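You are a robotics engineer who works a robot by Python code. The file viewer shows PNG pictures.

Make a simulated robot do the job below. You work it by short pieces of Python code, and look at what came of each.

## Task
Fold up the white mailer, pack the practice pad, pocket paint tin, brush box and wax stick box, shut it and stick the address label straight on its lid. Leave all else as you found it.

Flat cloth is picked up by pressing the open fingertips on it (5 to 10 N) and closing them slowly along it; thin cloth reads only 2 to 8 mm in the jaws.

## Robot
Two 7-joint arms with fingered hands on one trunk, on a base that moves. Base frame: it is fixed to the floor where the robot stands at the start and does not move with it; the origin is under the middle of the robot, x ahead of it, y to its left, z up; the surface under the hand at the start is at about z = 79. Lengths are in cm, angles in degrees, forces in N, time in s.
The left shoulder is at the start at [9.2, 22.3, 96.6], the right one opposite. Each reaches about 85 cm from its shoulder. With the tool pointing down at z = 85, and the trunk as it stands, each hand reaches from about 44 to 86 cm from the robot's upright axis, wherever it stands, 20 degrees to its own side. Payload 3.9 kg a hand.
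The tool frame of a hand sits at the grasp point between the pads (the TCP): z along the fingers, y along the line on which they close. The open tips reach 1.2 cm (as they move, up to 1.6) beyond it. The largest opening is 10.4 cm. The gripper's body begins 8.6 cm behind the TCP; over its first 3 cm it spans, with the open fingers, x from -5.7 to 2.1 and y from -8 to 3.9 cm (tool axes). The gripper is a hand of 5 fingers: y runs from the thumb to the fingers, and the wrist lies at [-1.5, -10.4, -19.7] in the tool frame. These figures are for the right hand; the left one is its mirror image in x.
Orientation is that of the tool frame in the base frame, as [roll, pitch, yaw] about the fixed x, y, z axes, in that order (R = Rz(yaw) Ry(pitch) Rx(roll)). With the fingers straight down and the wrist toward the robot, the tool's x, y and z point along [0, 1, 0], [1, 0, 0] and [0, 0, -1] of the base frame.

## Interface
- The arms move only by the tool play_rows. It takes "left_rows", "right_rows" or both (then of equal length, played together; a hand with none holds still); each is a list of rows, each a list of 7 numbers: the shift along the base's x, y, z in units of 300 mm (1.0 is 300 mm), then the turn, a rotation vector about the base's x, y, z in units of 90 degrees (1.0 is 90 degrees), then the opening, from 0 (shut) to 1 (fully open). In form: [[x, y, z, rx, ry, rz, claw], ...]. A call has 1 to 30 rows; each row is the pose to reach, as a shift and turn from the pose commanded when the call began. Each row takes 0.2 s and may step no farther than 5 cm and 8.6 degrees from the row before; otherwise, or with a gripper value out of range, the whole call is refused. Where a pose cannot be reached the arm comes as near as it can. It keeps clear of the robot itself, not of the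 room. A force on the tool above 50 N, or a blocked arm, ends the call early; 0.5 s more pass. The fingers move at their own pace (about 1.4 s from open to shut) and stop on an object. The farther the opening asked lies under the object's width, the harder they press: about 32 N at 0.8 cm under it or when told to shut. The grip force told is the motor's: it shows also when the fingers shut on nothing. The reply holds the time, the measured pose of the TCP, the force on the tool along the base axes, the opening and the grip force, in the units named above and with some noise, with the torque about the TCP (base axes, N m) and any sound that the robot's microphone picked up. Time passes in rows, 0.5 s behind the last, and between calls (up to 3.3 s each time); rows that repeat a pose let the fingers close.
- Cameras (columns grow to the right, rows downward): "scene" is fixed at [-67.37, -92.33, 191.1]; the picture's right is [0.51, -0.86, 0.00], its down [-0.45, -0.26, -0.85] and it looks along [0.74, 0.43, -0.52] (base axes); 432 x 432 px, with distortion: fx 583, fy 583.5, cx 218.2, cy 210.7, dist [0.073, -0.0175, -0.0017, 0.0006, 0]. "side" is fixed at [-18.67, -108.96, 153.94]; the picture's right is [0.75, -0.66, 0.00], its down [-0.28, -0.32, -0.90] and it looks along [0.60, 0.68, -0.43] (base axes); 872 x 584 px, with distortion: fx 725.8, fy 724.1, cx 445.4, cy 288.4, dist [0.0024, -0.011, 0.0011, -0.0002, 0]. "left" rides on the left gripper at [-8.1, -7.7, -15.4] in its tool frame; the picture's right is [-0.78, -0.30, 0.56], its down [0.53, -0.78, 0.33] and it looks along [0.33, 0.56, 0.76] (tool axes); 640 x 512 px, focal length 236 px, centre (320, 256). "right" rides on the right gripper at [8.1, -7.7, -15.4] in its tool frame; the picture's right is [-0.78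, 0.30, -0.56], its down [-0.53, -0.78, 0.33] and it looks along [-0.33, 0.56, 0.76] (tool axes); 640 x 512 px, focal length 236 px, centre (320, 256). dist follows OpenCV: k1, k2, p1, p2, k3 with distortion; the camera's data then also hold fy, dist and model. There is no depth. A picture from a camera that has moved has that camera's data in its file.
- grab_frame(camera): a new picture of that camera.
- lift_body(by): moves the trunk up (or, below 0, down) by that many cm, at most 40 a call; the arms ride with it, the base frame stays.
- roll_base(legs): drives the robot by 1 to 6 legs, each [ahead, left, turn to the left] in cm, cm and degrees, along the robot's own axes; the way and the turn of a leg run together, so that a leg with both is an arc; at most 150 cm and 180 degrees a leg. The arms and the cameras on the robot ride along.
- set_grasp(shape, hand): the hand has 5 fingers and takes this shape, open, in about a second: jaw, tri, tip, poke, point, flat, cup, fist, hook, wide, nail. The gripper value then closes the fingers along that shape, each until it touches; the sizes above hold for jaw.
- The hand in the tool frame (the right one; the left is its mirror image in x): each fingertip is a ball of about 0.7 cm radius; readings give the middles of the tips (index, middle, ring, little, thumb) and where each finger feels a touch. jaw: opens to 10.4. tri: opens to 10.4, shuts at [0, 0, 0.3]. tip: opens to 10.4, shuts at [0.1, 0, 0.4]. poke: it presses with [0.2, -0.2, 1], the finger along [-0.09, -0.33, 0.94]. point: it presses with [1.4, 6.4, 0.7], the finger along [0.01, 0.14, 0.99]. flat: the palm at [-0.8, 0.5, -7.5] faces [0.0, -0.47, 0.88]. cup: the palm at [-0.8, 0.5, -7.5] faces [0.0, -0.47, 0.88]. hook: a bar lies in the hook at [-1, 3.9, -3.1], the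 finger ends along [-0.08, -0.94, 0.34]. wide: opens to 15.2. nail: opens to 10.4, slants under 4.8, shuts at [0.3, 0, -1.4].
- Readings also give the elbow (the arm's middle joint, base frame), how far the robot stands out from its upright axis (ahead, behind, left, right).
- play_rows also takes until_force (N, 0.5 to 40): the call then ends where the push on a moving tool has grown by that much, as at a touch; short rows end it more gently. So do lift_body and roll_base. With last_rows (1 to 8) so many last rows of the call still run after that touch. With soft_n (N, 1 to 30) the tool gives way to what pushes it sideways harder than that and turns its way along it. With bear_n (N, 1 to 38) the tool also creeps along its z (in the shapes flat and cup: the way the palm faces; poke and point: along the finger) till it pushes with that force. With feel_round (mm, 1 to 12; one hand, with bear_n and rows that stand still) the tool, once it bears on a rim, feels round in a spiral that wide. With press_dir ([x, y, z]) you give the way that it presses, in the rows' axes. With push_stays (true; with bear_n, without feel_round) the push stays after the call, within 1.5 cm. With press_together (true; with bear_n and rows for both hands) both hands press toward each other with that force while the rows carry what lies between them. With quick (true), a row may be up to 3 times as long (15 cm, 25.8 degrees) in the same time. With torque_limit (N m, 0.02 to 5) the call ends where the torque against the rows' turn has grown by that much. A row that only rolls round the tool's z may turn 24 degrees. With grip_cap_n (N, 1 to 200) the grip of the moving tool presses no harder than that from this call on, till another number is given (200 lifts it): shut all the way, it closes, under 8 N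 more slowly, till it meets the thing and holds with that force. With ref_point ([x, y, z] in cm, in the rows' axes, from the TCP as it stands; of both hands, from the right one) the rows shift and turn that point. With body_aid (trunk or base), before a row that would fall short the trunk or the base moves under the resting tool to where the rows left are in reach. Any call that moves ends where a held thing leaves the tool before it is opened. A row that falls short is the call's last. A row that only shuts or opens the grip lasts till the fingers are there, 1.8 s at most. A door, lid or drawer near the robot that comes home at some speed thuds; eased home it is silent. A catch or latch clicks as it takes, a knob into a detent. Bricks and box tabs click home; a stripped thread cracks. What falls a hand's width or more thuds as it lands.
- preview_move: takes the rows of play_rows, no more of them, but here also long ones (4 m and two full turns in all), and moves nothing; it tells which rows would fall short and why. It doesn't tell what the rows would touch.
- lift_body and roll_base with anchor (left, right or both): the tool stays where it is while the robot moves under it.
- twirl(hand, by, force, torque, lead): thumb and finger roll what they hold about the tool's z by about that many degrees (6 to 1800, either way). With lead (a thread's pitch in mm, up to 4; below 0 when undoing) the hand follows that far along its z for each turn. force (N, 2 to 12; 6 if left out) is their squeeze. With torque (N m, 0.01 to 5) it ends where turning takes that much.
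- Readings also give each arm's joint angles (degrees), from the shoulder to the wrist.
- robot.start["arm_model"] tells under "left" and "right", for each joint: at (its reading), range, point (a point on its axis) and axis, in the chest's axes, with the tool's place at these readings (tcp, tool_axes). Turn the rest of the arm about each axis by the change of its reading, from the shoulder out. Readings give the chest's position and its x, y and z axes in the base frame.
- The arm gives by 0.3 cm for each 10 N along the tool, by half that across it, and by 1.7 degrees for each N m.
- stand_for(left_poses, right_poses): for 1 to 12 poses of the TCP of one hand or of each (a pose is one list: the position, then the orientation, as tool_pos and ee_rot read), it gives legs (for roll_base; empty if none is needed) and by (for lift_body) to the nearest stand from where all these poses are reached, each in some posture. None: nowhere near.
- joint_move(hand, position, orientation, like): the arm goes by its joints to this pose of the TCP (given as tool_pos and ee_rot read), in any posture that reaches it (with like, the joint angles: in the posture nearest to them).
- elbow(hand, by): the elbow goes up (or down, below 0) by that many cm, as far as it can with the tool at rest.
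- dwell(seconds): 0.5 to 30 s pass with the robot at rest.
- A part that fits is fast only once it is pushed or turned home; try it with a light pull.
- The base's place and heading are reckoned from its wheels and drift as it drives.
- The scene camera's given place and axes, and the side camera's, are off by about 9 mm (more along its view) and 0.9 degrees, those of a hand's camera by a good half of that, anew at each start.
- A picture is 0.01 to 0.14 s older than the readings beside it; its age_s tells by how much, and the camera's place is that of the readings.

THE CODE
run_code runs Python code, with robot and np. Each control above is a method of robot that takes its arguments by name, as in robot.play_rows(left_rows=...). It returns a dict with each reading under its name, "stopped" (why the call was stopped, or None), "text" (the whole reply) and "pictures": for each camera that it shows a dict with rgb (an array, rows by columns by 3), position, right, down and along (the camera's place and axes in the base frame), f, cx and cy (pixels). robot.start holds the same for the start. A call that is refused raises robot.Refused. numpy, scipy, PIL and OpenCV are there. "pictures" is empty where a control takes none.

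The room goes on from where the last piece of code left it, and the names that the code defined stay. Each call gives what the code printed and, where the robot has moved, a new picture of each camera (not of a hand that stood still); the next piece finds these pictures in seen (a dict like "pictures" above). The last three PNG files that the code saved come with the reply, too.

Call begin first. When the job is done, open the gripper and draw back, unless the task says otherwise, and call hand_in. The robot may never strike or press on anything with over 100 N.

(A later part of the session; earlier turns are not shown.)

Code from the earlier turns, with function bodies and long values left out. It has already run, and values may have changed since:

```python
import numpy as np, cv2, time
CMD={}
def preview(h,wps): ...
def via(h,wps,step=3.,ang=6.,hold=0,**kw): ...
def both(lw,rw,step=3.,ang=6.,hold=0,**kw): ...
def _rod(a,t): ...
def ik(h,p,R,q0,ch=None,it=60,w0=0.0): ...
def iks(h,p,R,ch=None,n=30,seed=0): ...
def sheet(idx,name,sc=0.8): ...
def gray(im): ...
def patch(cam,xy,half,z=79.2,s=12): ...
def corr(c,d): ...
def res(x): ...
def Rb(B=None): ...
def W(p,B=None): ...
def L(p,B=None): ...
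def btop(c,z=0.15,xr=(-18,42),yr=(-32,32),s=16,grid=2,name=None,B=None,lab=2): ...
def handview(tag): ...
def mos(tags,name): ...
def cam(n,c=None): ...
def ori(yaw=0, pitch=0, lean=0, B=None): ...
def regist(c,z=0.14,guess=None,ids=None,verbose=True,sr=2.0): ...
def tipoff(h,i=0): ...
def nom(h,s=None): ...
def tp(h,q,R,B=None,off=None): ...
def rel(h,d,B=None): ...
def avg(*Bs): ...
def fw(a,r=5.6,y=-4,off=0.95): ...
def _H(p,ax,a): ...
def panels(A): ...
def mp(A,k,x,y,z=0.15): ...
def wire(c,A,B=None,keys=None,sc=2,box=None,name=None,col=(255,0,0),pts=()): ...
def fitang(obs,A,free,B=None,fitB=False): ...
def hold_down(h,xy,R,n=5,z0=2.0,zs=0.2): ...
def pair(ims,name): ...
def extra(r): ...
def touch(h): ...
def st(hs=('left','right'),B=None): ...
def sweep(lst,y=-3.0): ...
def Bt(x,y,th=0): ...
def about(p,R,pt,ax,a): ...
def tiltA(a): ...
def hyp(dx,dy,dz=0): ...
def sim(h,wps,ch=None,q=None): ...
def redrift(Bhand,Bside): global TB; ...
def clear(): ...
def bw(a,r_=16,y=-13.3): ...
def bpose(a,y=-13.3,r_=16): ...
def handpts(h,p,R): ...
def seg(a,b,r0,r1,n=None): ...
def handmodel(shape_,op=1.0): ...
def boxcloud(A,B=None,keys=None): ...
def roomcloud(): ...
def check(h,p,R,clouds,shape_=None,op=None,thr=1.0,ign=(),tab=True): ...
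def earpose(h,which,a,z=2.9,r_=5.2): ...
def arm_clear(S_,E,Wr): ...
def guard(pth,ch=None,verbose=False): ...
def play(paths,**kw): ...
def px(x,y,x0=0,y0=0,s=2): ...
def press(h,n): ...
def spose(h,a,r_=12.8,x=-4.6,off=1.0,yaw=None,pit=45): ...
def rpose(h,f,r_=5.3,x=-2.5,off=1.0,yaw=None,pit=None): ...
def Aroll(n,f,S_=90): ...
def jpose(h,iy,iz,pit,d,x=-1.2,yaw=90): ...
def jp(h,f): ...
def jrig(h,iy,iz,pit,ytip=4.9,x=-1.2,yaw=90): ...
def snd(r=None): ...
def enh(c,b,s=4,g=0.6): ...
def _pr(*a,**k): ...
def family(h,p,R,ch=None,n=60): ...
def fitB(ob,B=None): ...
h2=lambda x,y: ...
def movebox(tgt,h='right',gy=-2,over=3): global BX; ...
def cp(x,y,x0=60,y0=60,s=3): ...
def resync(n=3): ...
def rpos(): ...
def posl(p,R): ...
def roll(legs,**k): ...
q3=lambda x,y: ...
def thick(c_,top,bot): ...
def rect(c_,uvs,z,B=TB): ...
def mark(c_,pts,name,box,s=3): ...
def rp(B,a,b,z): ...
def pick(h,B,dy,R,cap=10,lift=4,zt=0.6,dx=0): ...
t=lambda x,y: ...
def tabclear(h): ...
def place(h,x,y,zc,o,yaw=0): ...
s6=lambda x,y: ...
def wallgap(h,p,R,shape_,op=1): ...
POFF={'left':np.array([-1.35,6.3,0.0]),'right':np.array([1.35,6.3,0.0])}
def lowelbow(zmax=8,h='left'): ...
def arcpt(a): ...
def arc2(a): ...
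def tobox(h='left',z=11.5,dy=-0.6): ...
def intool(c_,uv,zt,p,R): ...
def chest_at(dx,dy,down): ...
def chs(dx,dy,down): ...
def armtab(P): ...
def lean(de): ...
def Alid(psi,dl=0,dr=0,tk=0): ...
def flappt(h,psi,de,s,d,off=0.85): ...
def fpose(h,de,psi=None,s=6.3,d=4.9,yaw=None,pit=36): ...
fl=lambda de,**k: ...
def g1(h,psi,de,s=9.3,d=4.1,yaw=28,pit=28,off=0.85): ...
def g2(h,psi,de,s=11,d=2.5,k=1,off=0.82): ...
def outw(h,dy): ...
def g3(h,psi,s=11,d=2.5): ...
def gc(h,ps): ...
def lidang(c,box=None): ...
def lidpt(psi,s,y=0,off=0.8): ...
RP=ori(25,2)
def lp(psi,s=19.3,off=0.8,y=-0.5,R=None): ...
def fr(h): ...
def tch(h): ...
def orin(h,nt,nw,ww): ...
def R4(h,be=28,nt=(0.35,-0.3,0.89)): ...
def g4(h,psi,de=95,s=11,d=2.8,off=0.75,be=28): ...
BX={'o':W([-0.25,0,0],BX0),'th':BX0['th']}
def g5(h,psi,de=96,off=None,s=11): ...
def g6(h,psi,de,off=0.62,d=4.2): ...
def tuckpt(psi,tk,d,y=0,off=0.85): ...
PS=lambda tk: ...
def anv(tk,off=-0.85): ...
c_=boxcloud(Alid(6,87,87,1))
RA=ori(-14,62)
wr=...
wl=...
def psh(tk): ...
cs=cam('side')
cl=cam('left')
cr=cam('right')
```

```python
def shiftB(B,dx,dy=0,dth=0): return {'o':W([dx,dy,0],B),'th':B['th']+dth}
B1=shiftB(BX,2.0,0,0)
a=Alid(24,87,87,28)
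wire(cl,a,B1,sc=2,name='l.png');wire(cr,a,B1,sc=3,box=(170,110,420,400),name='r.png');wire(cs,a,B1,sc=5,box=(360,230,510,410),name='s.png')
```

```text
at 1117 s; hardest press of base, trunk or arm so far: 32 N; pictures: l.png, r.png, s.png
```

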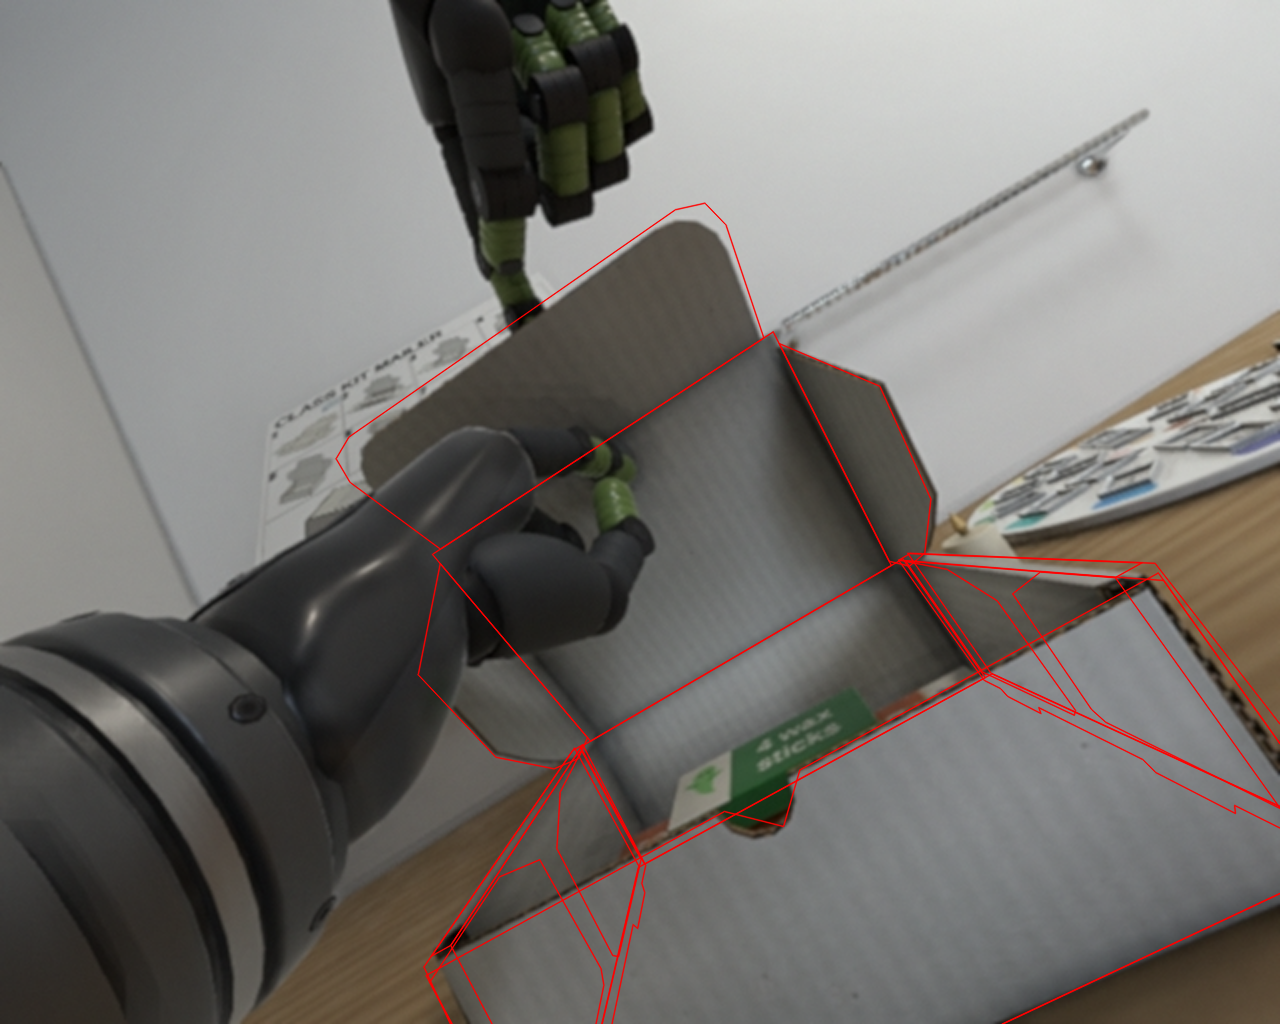

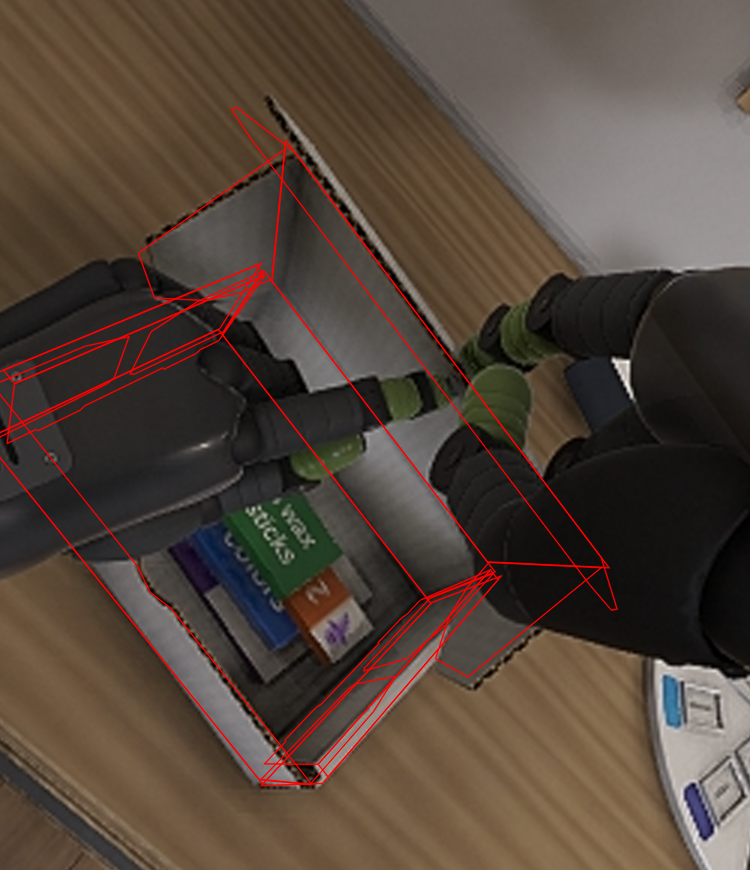

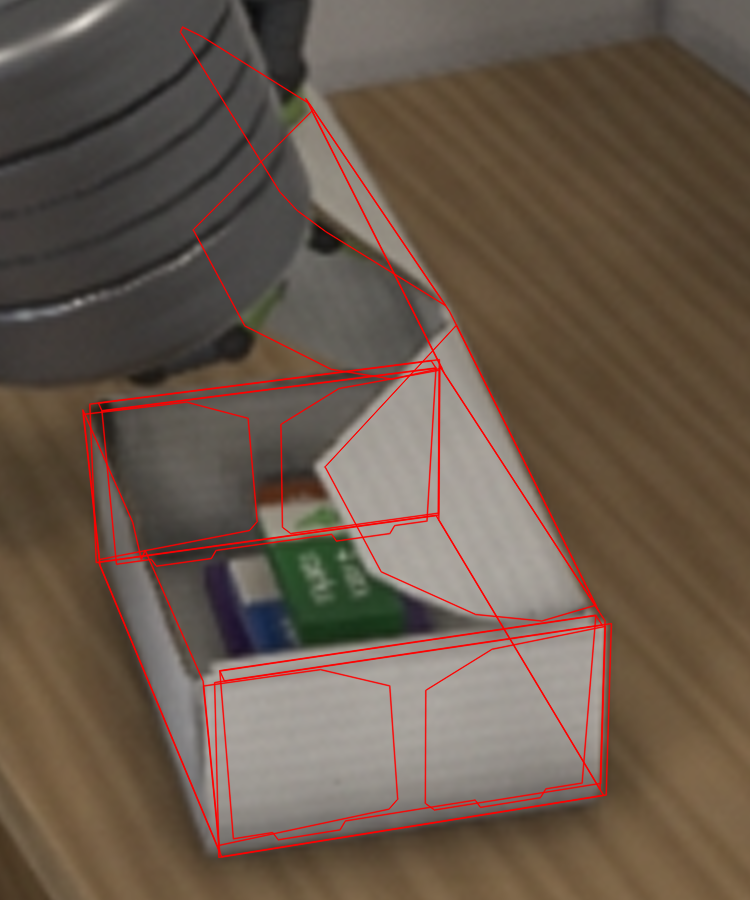

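```python
BX=shiftB(BX,2.15,0,-2.0)
st()
RP=CMD['right'][1];RA=CMD['left'][1]
pL=L(CMD['left'][0]+RA.apply(POFF['left']));pR=L(CMD['right'][0]+RP.apply(POFF['right']));print(pL,pR)
print(lidpt(24,12.6,-0.5,-0.85),tuckpt(24,20,5.6,-0.5,0.8))
PS=lambda tk:np.interp(tk,[20,45,100],[24,23,13])
def anv(tk,off=-0.85): return tp('left',lidpt(PS(tk),np.interp(tk,[0,40,60,85,100],[12.7,12.4,10.6,8.6,7.8]),pL[1],off),RA,off=POFF['left'])
def psh(tk): return tp('right',tuckpt(PS(tk),tk,np.interp(tk,[20,50,100],[5.6,4.9,4.1]),pR[1],0.75),RP,off=POFF['right'])
for tk in (20,35,50,60,70,85,100):
    c_=boxcloud(Alid(PS(tk),87,87,tk))
    print(tk,L(anv(tk)[0]+RA.apply(POFF['left'])),L(psh(tk)[0]+RP.apply(POFF['right'])),'L',check('left',*anv(tk),c_,thr=1.5))
```

```text
left tcp [-1.5   1.48 13.04] idx [ 1.06 -0.53 18.58] thb [-2.79 -0.05 17.  ] F [-5.1 -0.8 -2.1] w 0.0 g 0.1 elb [-49.   6.  -1.] q [ 12   5 -13 116  23 -22 -14] touch: [[-1.03, 6.99, 0.48], -, -, -, -]
right tcp [-6.88 -4.71 24.1 ] idx [-2.06 -0.68 24.19] thb [-4.98 -1.9  26.96] F [4.6 0.7 1.7] w 9.59 g 0.0 elb [-25. -51.  42.] q [115  21 -91 105  72 -77  71] touch: [[1.45, 5.82, 0.21], -, -, -, -]
[ 1.43 -0.45 18.66] [-1.99 -0.57 24.17]
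[ 1.25 -0.5  18.46] [-1.86 -0.5  24.67]
20 [ 1.27 -0.45 18.42] [-1.89 -0.57 24.64] L ['itip-LID 0.2', 'itip-TK 1.0', 'idx-LID 1.2', 'idx-TK 1.2']
35 [ 1.43 -0.45 18.38] [-2.49 -0.57 23.54] L ['itip-LID 0.2', 'itip-TK 1.1', 'idx-LID 1.2', 'idx-TK 1.1']
50 [ 2.04 -0.45 17.64] [-2.55 -0.57 22.49] L ['itip-LID 0.2', 'idx-LID 1.3']
60 [ 2.68 -0.45 16.95] [-2.25 -0.57 21.97] L ['itip-LID 0.2', 'idx-LID 1.3']
70 [ 3.24 -0.45 16.33] [-1.84 -0.57 21.45] L ['itip-LID 0.2', 'idx-LID 1.3']
85 [ 4.   -0.45 15.35] [-1.05 -0.57 20.7 ] L ['itip-LID 0.2', 'idx-LID 1.4']
100 [ 4.57 -0.45 14.71] [-0.07 -0.57 20.03] L ['itip-LID 0.2', 'idx-LID 1.4', 'idx-TK 1.5']
at 1117 s; hardest press of base, trunk or arm so far: 32 N; pictures: none, as the robot has not moved
```

```python
for tk in (35,50,65):
    both([anv(tk-5),anv(tk)],[psh(tk-5),psh(tk)],step=0.4,hold=3);print(tk,fr('left'),fr('right'),tch('right'))
cs=cam('side');cl=cam('left');cr=cam('right')
a=Alid(PS(tk),87,87,tk)
wire(cl,a,sc=2,name='l.png');wire(cr,a,sc=3,box=(170,110,420,400),name='r.png');wire(cs,a,sc=5,box=(360,230,510,410),name='s.png')
```

```text
35 [-4.8  -0.06 -0.59] [3.3  0.18 3.28] [[1.55, 5.92, 0.43], None, None, None, None]
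50 [-3.74  0.23 -0.66] [1.79 0.22 3.6 ] [[1.48, 5.99, 0.35], None, None, None, None]
65 [-3.23 -0.3  -0.53] [ 0.73 -0.09  3.44] [[1.42, 6.13, 0.5], None, None, None, None]
at 1123 s; hardest press of base, trunk or arm so far: 32 N; pictures: scene, right, left, side, l.png, r.png, s.png
```

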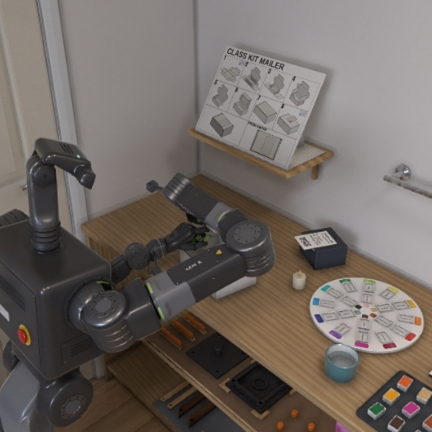

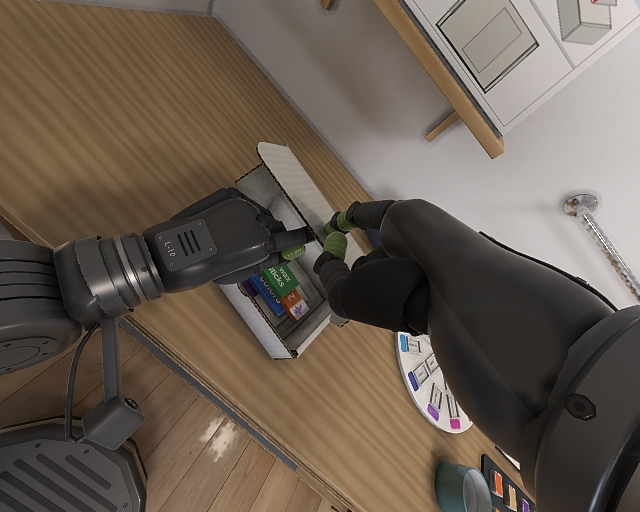

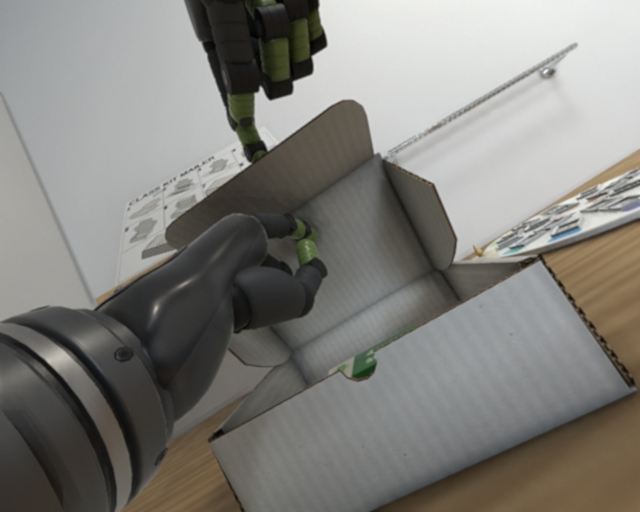

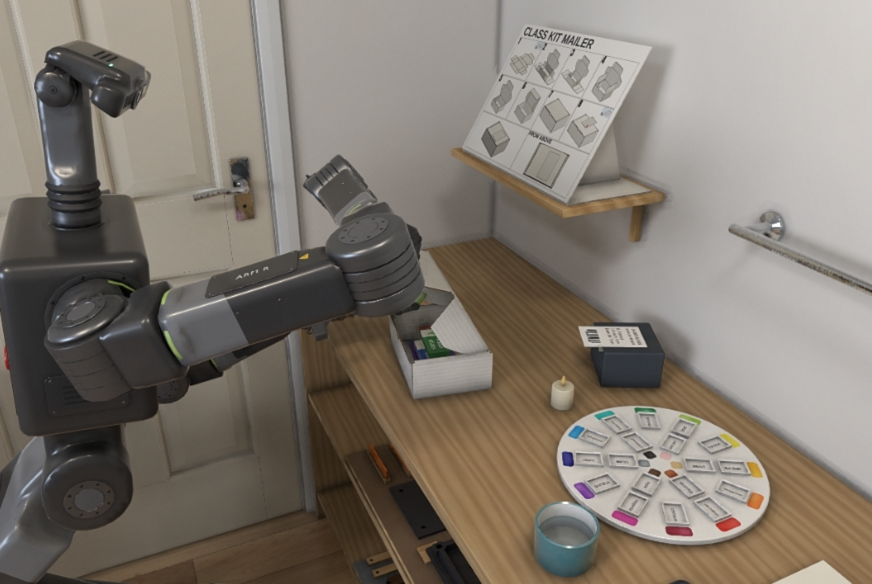

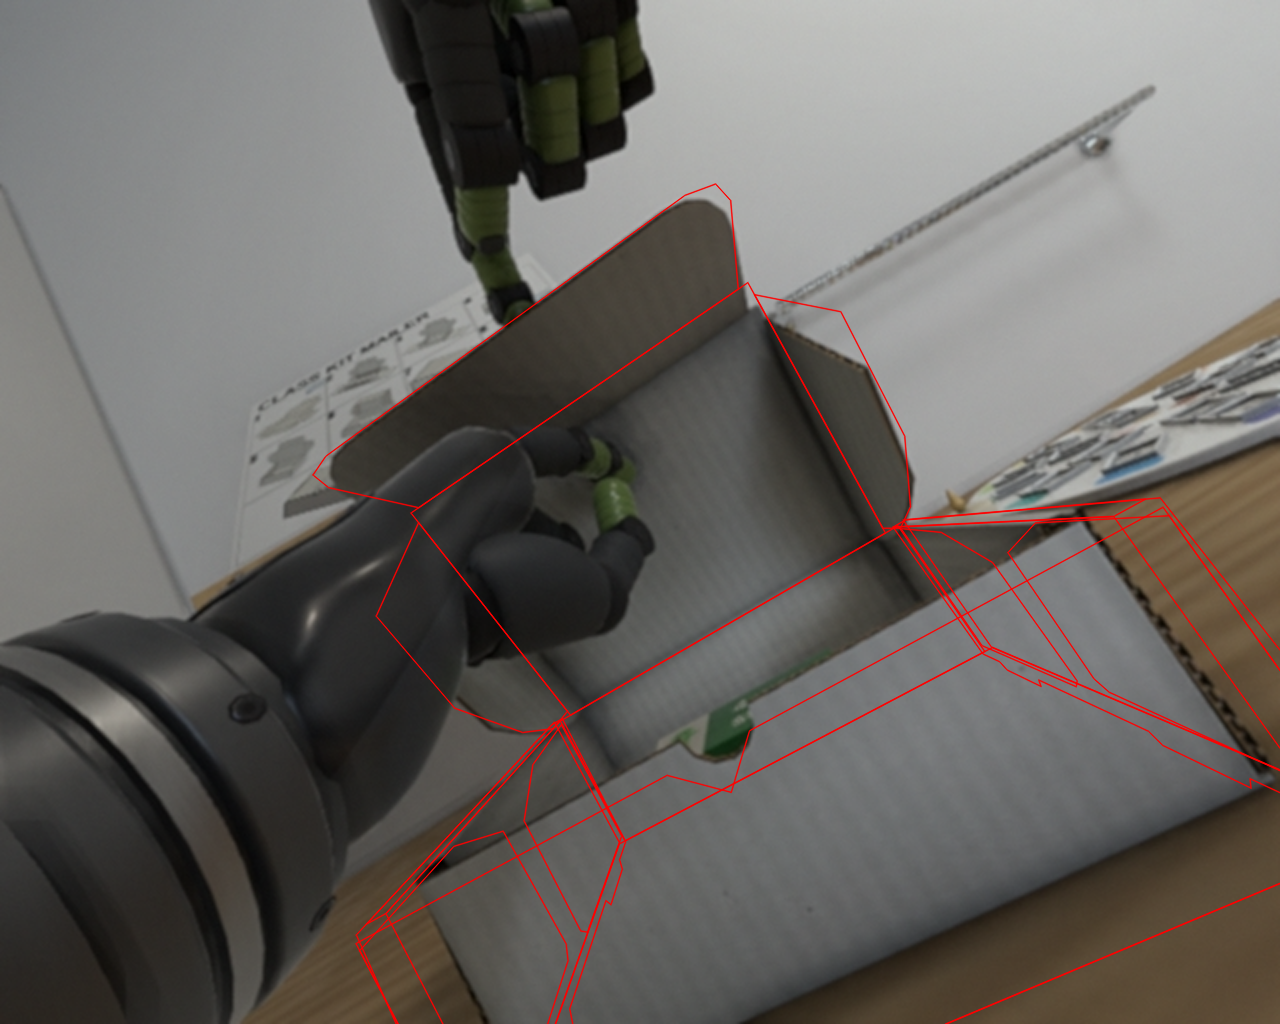

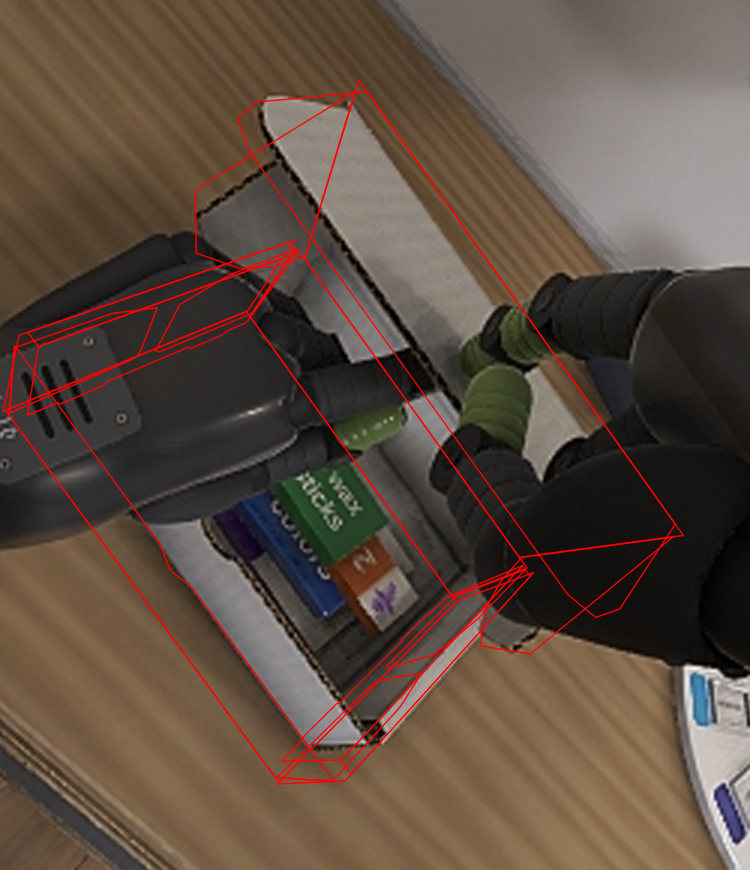

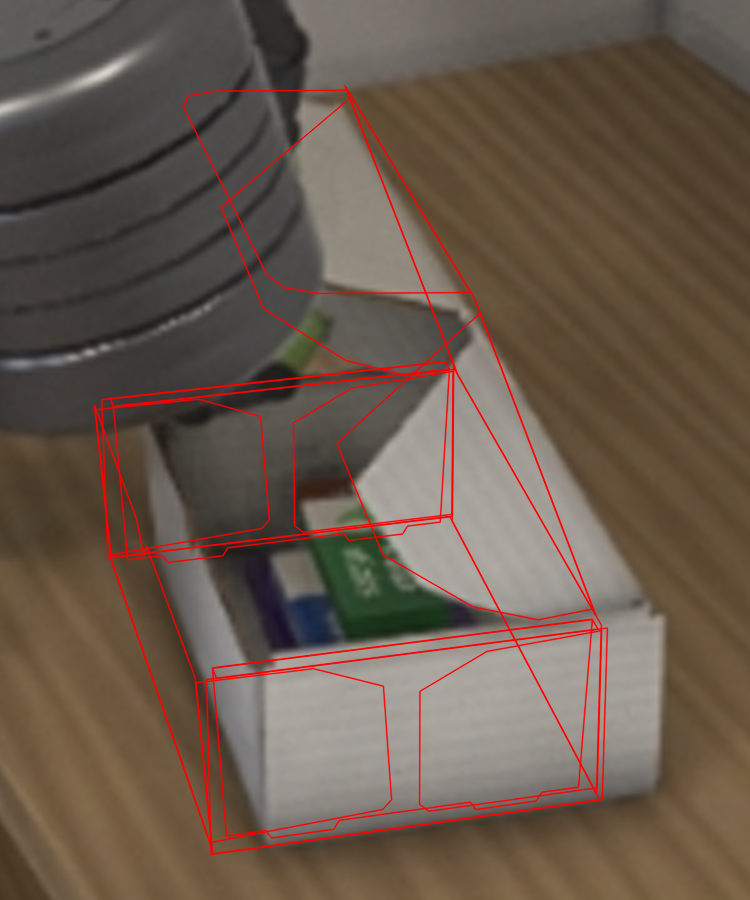

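```python
BX=shiftB(BX,2.2,0,0)
pL=L(CMD['left'][0]+RA.apply(POFF['left']));pR=L(CMD['right'][0]+RP.apply(POFF['right']));print(pL,pR)
print(lidpt(31,11.5,-0.5,-0.85),tuckpt(31,46,4.4,-0.5,0.75))
def tq(psi,tk,d,off=0.75): return tp('right',tuckpt(psi,tk,d,pR[1],off),RP,off=POFF['right'])
via('right',[tq(31,35,4.6),tq(30,22,4.9),tq(22,20,5.0),tq(14,18,5.1),tq(8,14,5.2,1.0)],step=0.6,hold=3)
st()
cs=cam('side');cl=cam('left');cr=cam('right')
a=Alid(14,87,87,22)
wire(cl,a,sc=2,name='l.png');wire(cr,a,sc=3,box=(150,110,420,420),name='r.png');wire(cs,a,sc=5,box=(370,200,520,410),name='s.png')
```

```text
[ 0.77 -0.45 16.64] [-4.26 -0.57 21.71]
[ 0.5  -0.5  16.72] [-4.18 -0.5  21.02]
left tcp [-1.86  1.63 11.25] idx [ 0.67 -0.27 16.76] thb [-3.12  0.11 15.22] F [ 0.2  0.1 -0.2] w 9.6 g 0.1 elb [-48.   6.  -0.] q [ 14   6 -14 110  24 -18 -14] 
right tcp [-0.92 -4.74 26.12] idx [ 3.97 -0.81 26.32] thb [ 0.99 -1.92 28.96] F [-0.1  0.2  0.2] w 0.0 g 0.1 elb [-24. -49.  41.] q [113  19 -89  86  75 -74  54]
at 1127 s; hardest press of base, trunk or arm so far: 32 N; pictures: scene, right, side, l.png, r.png, s.png
```

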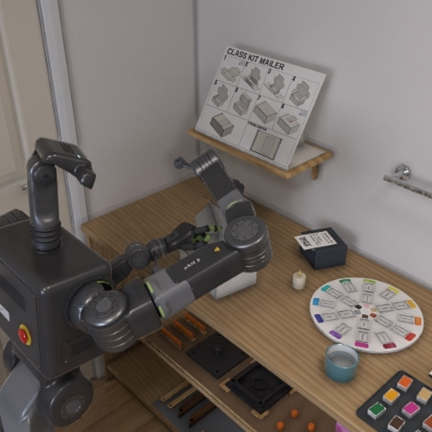

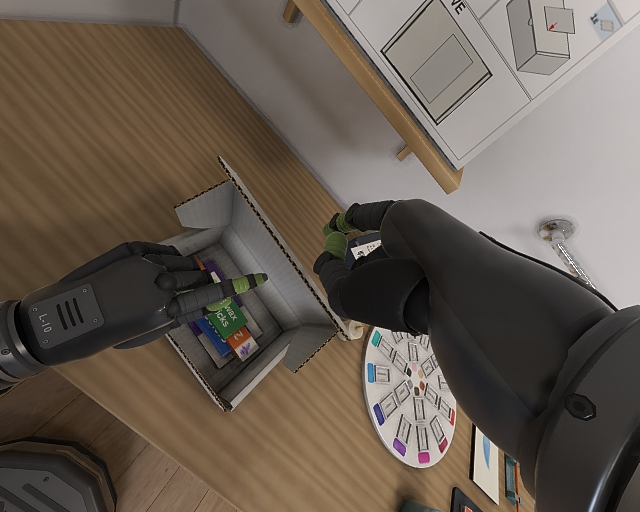

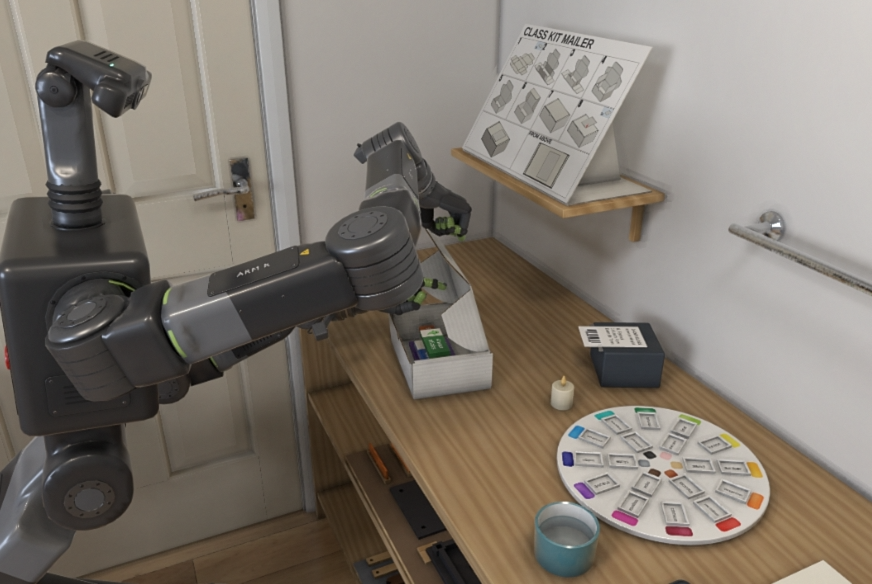

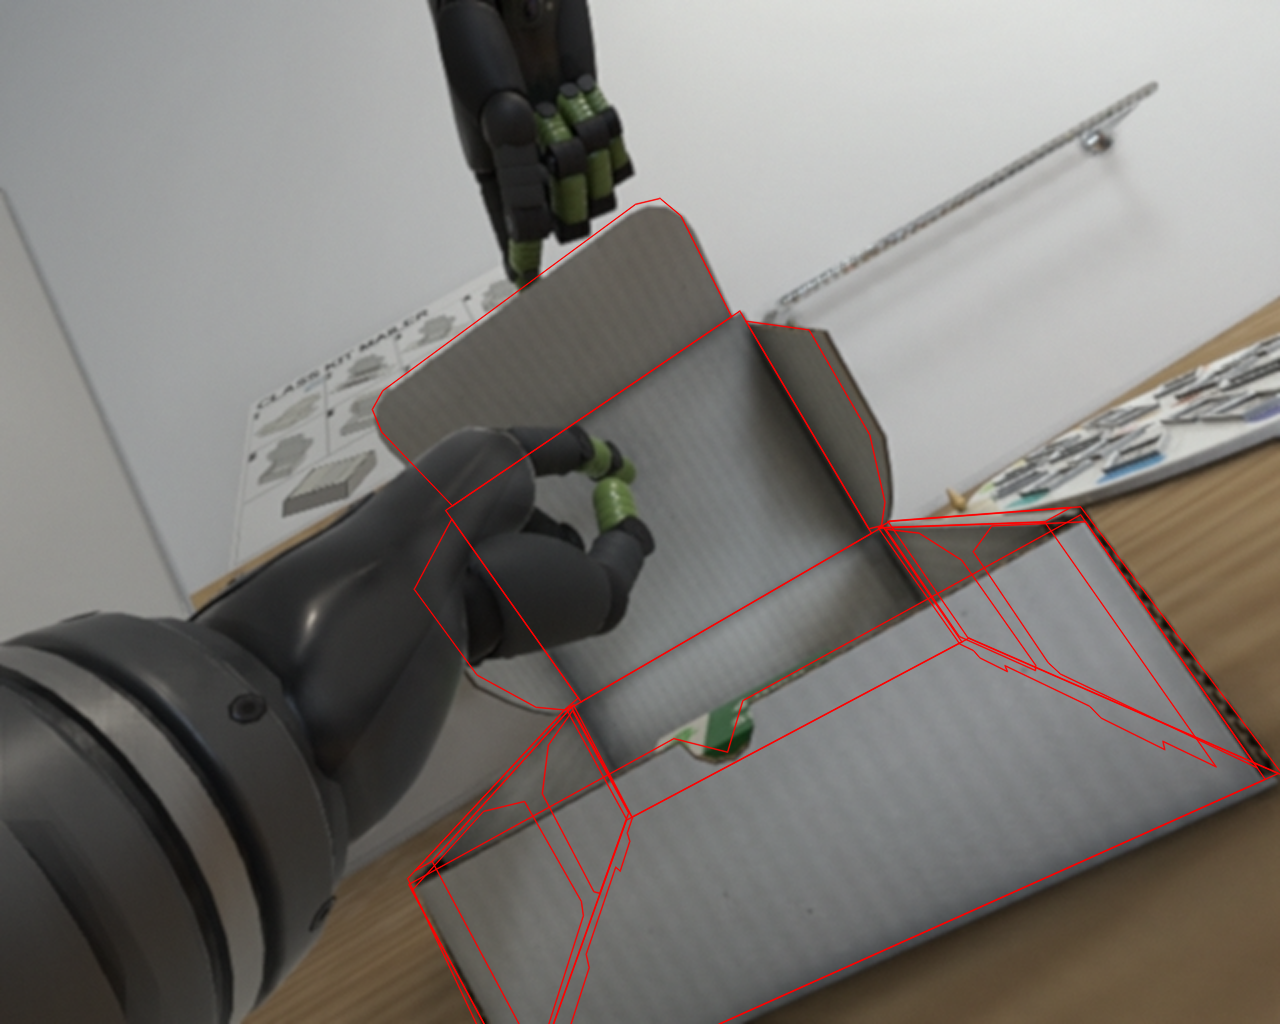

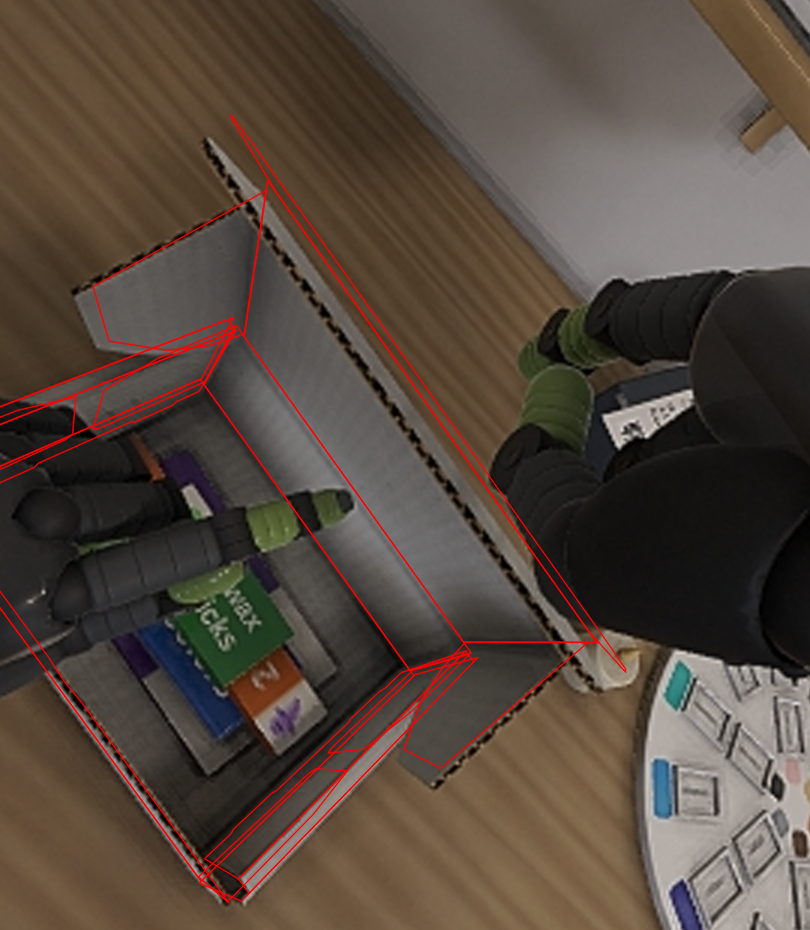

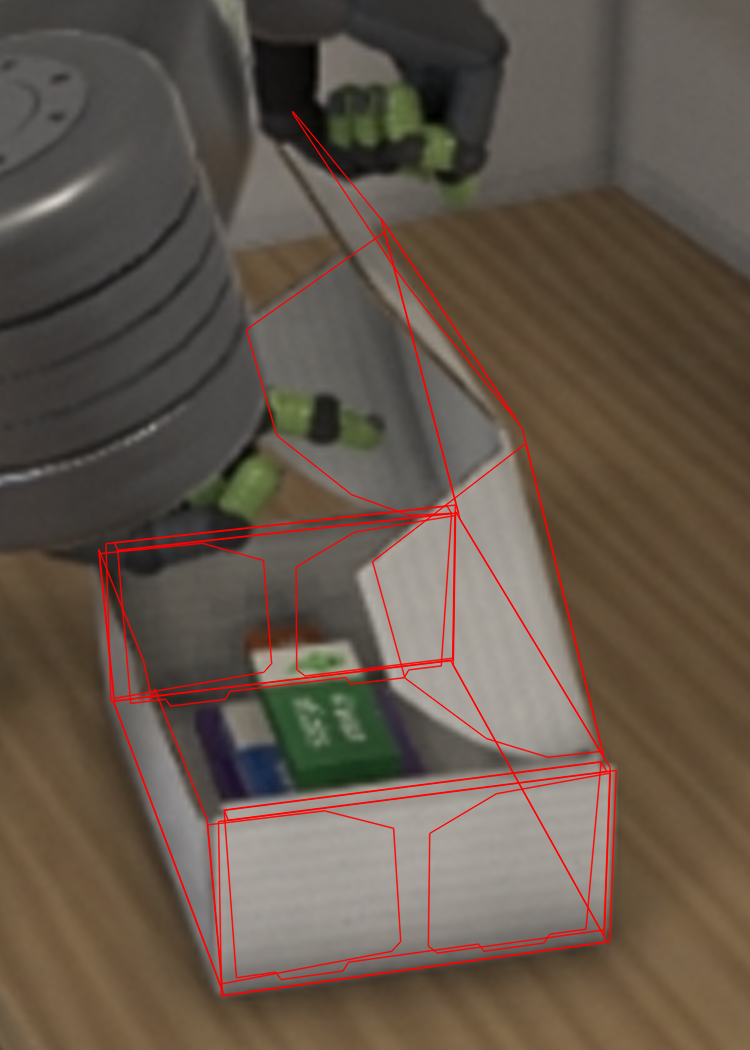

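```python
BX=shiftB(BX,-0.05,-0.15,0)
PS=lambda tk:np.interp(tk,[20,60,100],[17,17,17])
def anv(tk,off=-0.85): return tp('left',lidpt(PS(tk),np.interp(tk,[0,55,65,75,85,95],[12.7,12.6,11.7,10.5,9.3,8.2]),-0.4,off),RA,off=POFF['left'])
def psh(tk): return tp('right',tuckpt(PS(tk),tk,np.interp(tk,[20,65,100],[5.7,4.3,3.6]),-0.4,0.72),RP,off=POFF['right'])
for tk in (25,55,65,75,85,95):
    print(tk,check('left',*anv(tk),boxcloud(Alid(PS(tk),87,87,tk)),thr=1.5))
via('left',[anv(25,-2),anv(25,-0.75)],step=1)
via('right',[psh(20)],step=0.7)
for tk in (35,50,65):
    both([anv(tk-5,-0.75),anv(tk,-0.75)],[psh(tk-5),psh(tk)],step=0.4,hold=3);print(tk,fr('left'),fr('right'),tch('right'))
cs=cam('side');cl=cam('left');cr=cam('right')
a=Alid(PS(tk),87,87,tk)
wire(cl,a,sc=2,name='l.png');wire(cr,a,sc=3,box=(170,110,420,400),name='r.png');wire(cs,a,sc=5,box=(370,230,520,410),name='s.png')
```

```text
25 ['itip-LID 0.2', 'itip-TK 1.0', 'idx-LID 1.4', 'idx-TK 1.3']
55 ['itip-LID 0.2', 'itip-TK 0.8', 'idx-LID 1.4', 'idx-TK 0.7']
65 ['itip-LID 0.2', 'itip-TK 1.3', 'idx-LID 1.4', 'idx-TK 0.8']
75 ['itip-LID 0.2', 'idx-LID 1.4', 'idx-TK 1.3']
85 ['itip-LID 0.2', 'idx-LID 1.4', 'idx-TK 1.3', 'oth-TK 1.4']
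95 ['itip-LID 0.2', 'idx-LID 1.4', 'idx-TK 1.2', 'oth-TK 1.4']
35 [-2.37  0.66 -0.71] [ 0.41 -0.51  2.89] [[1.59, 5.93, 0.45], None, None, None, None]
50 [-2.77  0.27 -1.2 ] [0.57 0.12 4.3 ] [[1.59, 5.93, 0.5], None, None, None, None]
65 [-1.34  0.22  0.27] [-0.68 -0.03  3.75] [[1.45, 6.06, 0.44], None, None, None, None]
at 1136 s; hardest press of base, trunk or arm so far: 32 N; pictures: scene, right, left, side, l.png, r.png, s.png
```

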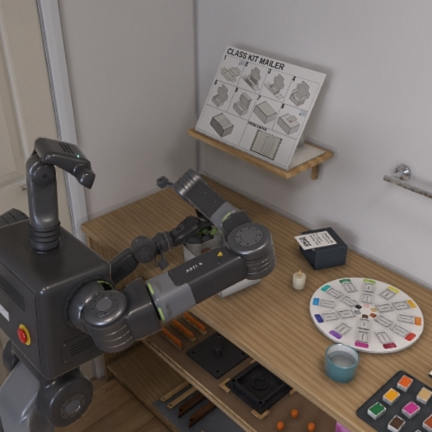

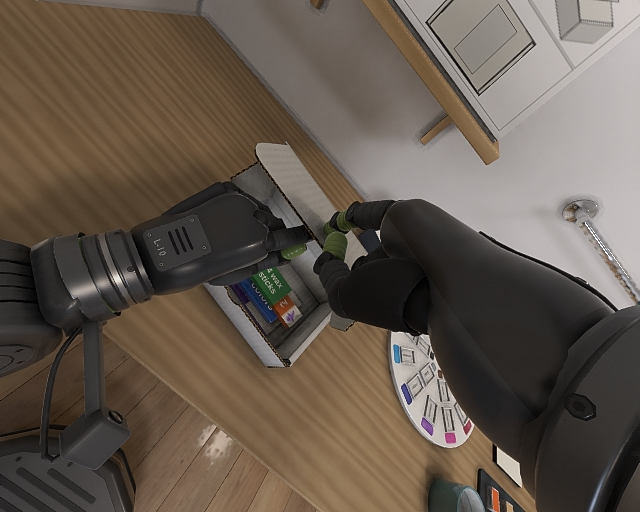

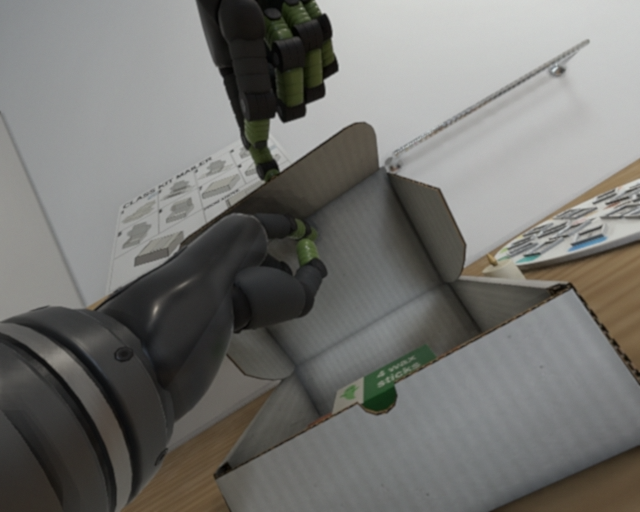

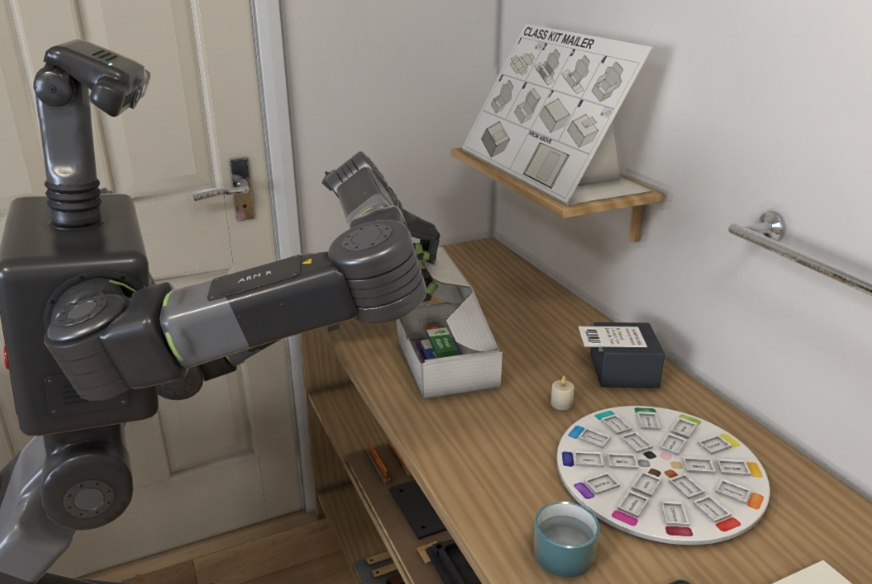

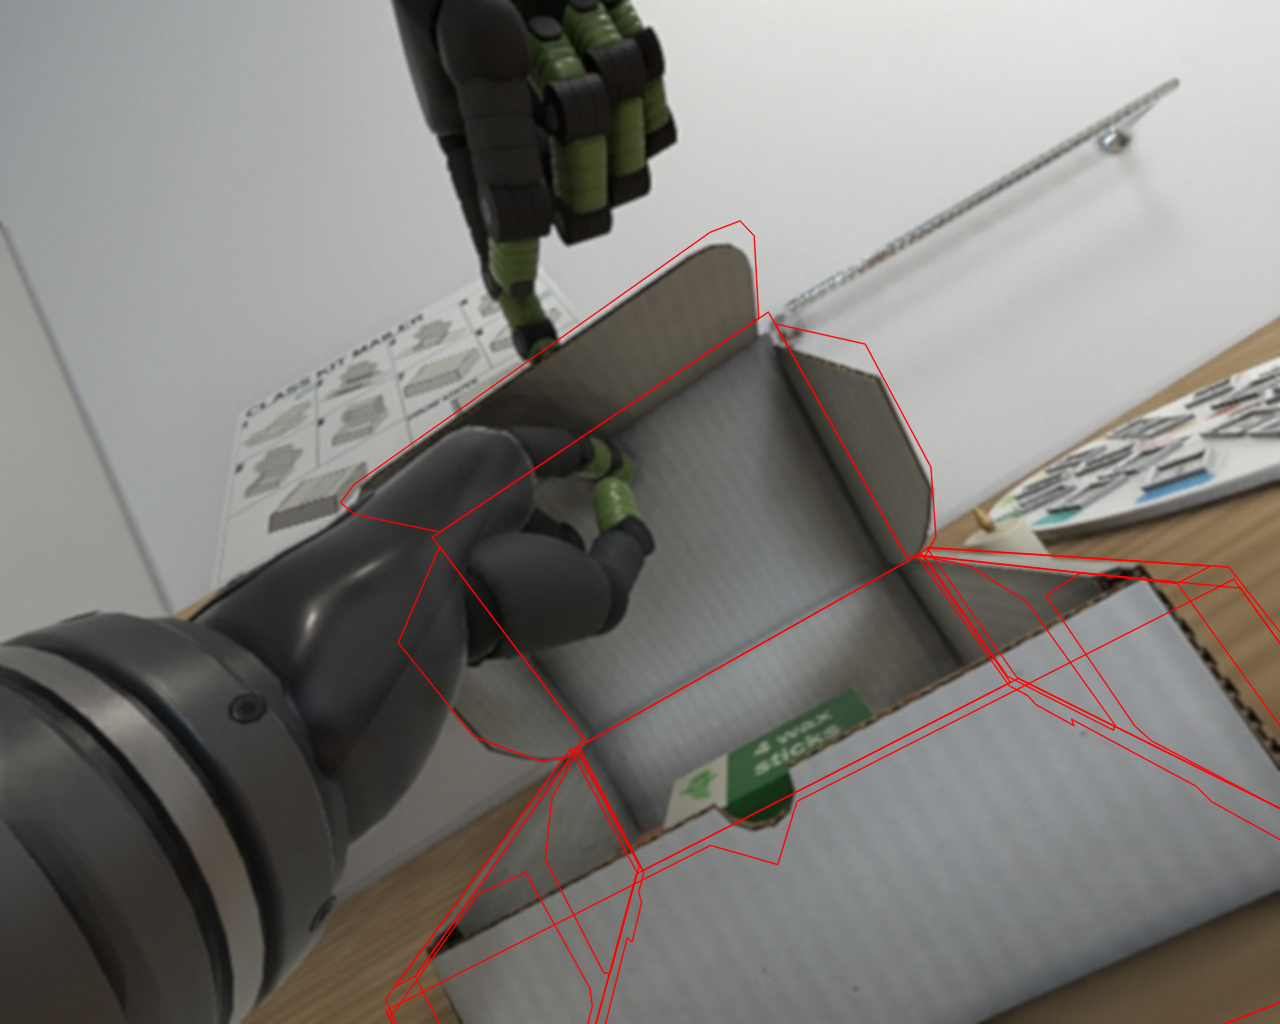

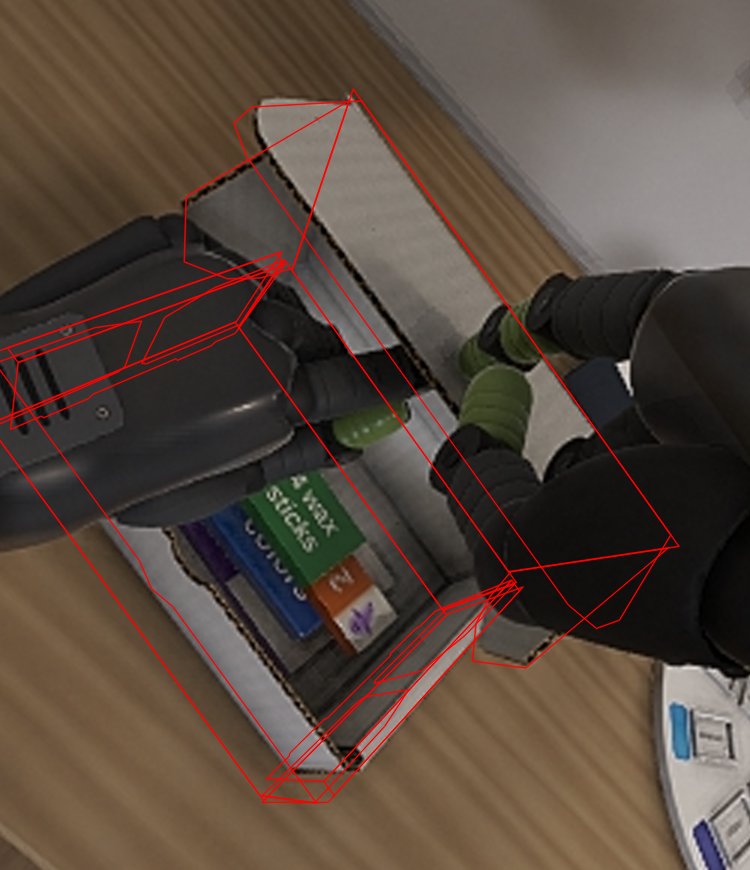

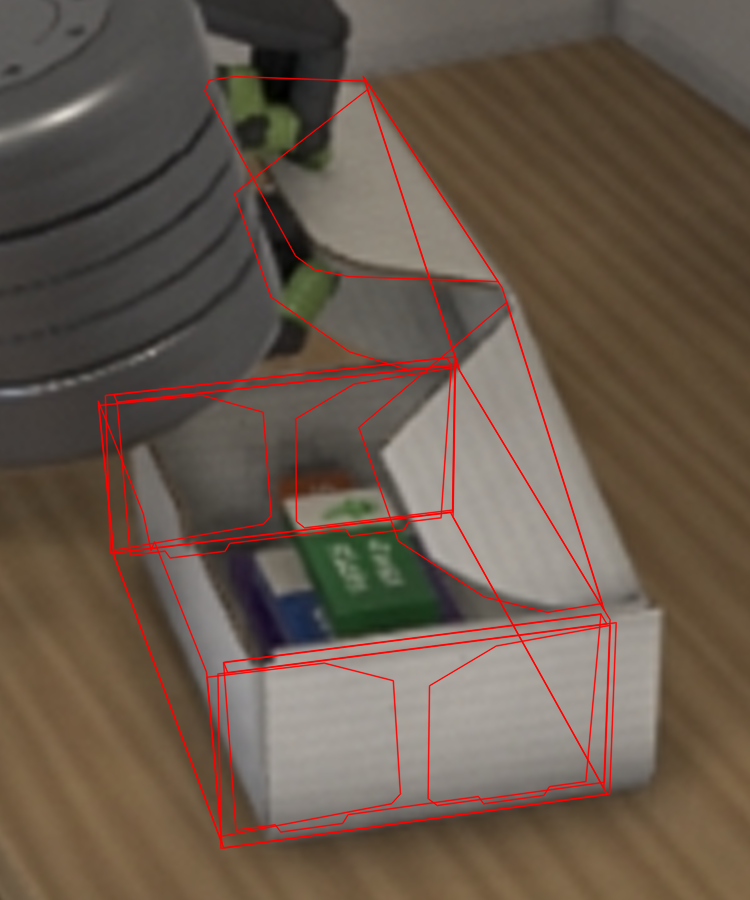

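```python
BX=shiftB(BX,1.6,0,0.7)
pL=L(CMD['left'][0]+RA.apply(POFF['left']));pR=L(CMD['right'][0]+RP.apply(POFF['right']));print(pL,pR)
print(lidpt(24,12.3,-0.5,-0.8),tuckpt(24,56,4.4,-0.5,0.72))
PS=lambda tk:np.interp(tk,[56,70,92],[24,21,16])
def anv(tk,off=-0.8): return tp('left',lidpt(PS(tk),np.interp(tk,[56,65,75,85,95],[12.2,11.3,10.2,9.2,8.2]),pL[1],off),RA,off=POFF['left'])
def psh(tk): return tp('right',tuckpt(PS(tk),tk,np.interp(tk,[56,92],[4.4,3.6]),pR[1],0.72),RP,off=POFF['right'])
for tk in (60,65,75,85,92):
    print(tk,check('left',*anv(tk),boxcloud(Alid(PS(tk),87,87,tk)),thr=1.2))
for tk in (68,80,92):
    of=np.interp(tk,[68,92],[-0.85,-1.3])
    both([anv(tk-6,of),anv(tk,of)],[psh(tk-6),psh(tk)],step=0.4,hold=3);print(tk,fr('left'),fr('right'),tch('right'))
cs=cam('side');cl=cam('left');cr=cam('right')
a=Alid(PS(tk),87,87,tk)
wire(cl,a,sc=2,name='l.png');wire(cr,a,sc=3,box=(170,110,420,400),name='r.png');wire(cs,a,sc=5,box=(380,230,530,410),name='s.png')
```

```text
[ 1.41 -0.42 18.27] [-2.71 -0.37 22.  ]
[ 1.42 -0.5  18.21] [-2.75 -0.5  21.56]
60 ['itip-LID 0.2', 'itip-TK 1.2', 'idx-LID 1.2', 'idx-TK 0.6']
65 ['itip-LID 0.2', 'idx-TK 0.8']
75 ['itip-LID 0.1']
85 ['itip-LID 0.1']
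92 ['itip-LID 0.1']
68 [-0.61 -0.04 -0.43] [-1.03  0.26  3.4 ] [[1.45, 6.4, 0.4], None, None, None, None]
80 [-0.09 -0.04  0.22] [-2.54  0.15  4.49] [[1.38, 6.12, 0.49], None, None, None, None]
92 [ 0.23 -0.19 -0.2 ] [-3.16 -0.71  5.9 ] [[1.34, 6.61, 0.5], None, None, None, None]
at 1141 s; hardest press of base, trunk or arm so far: 32 N; pictures: scene, right, left, side, l.png, r.png, s.png
```

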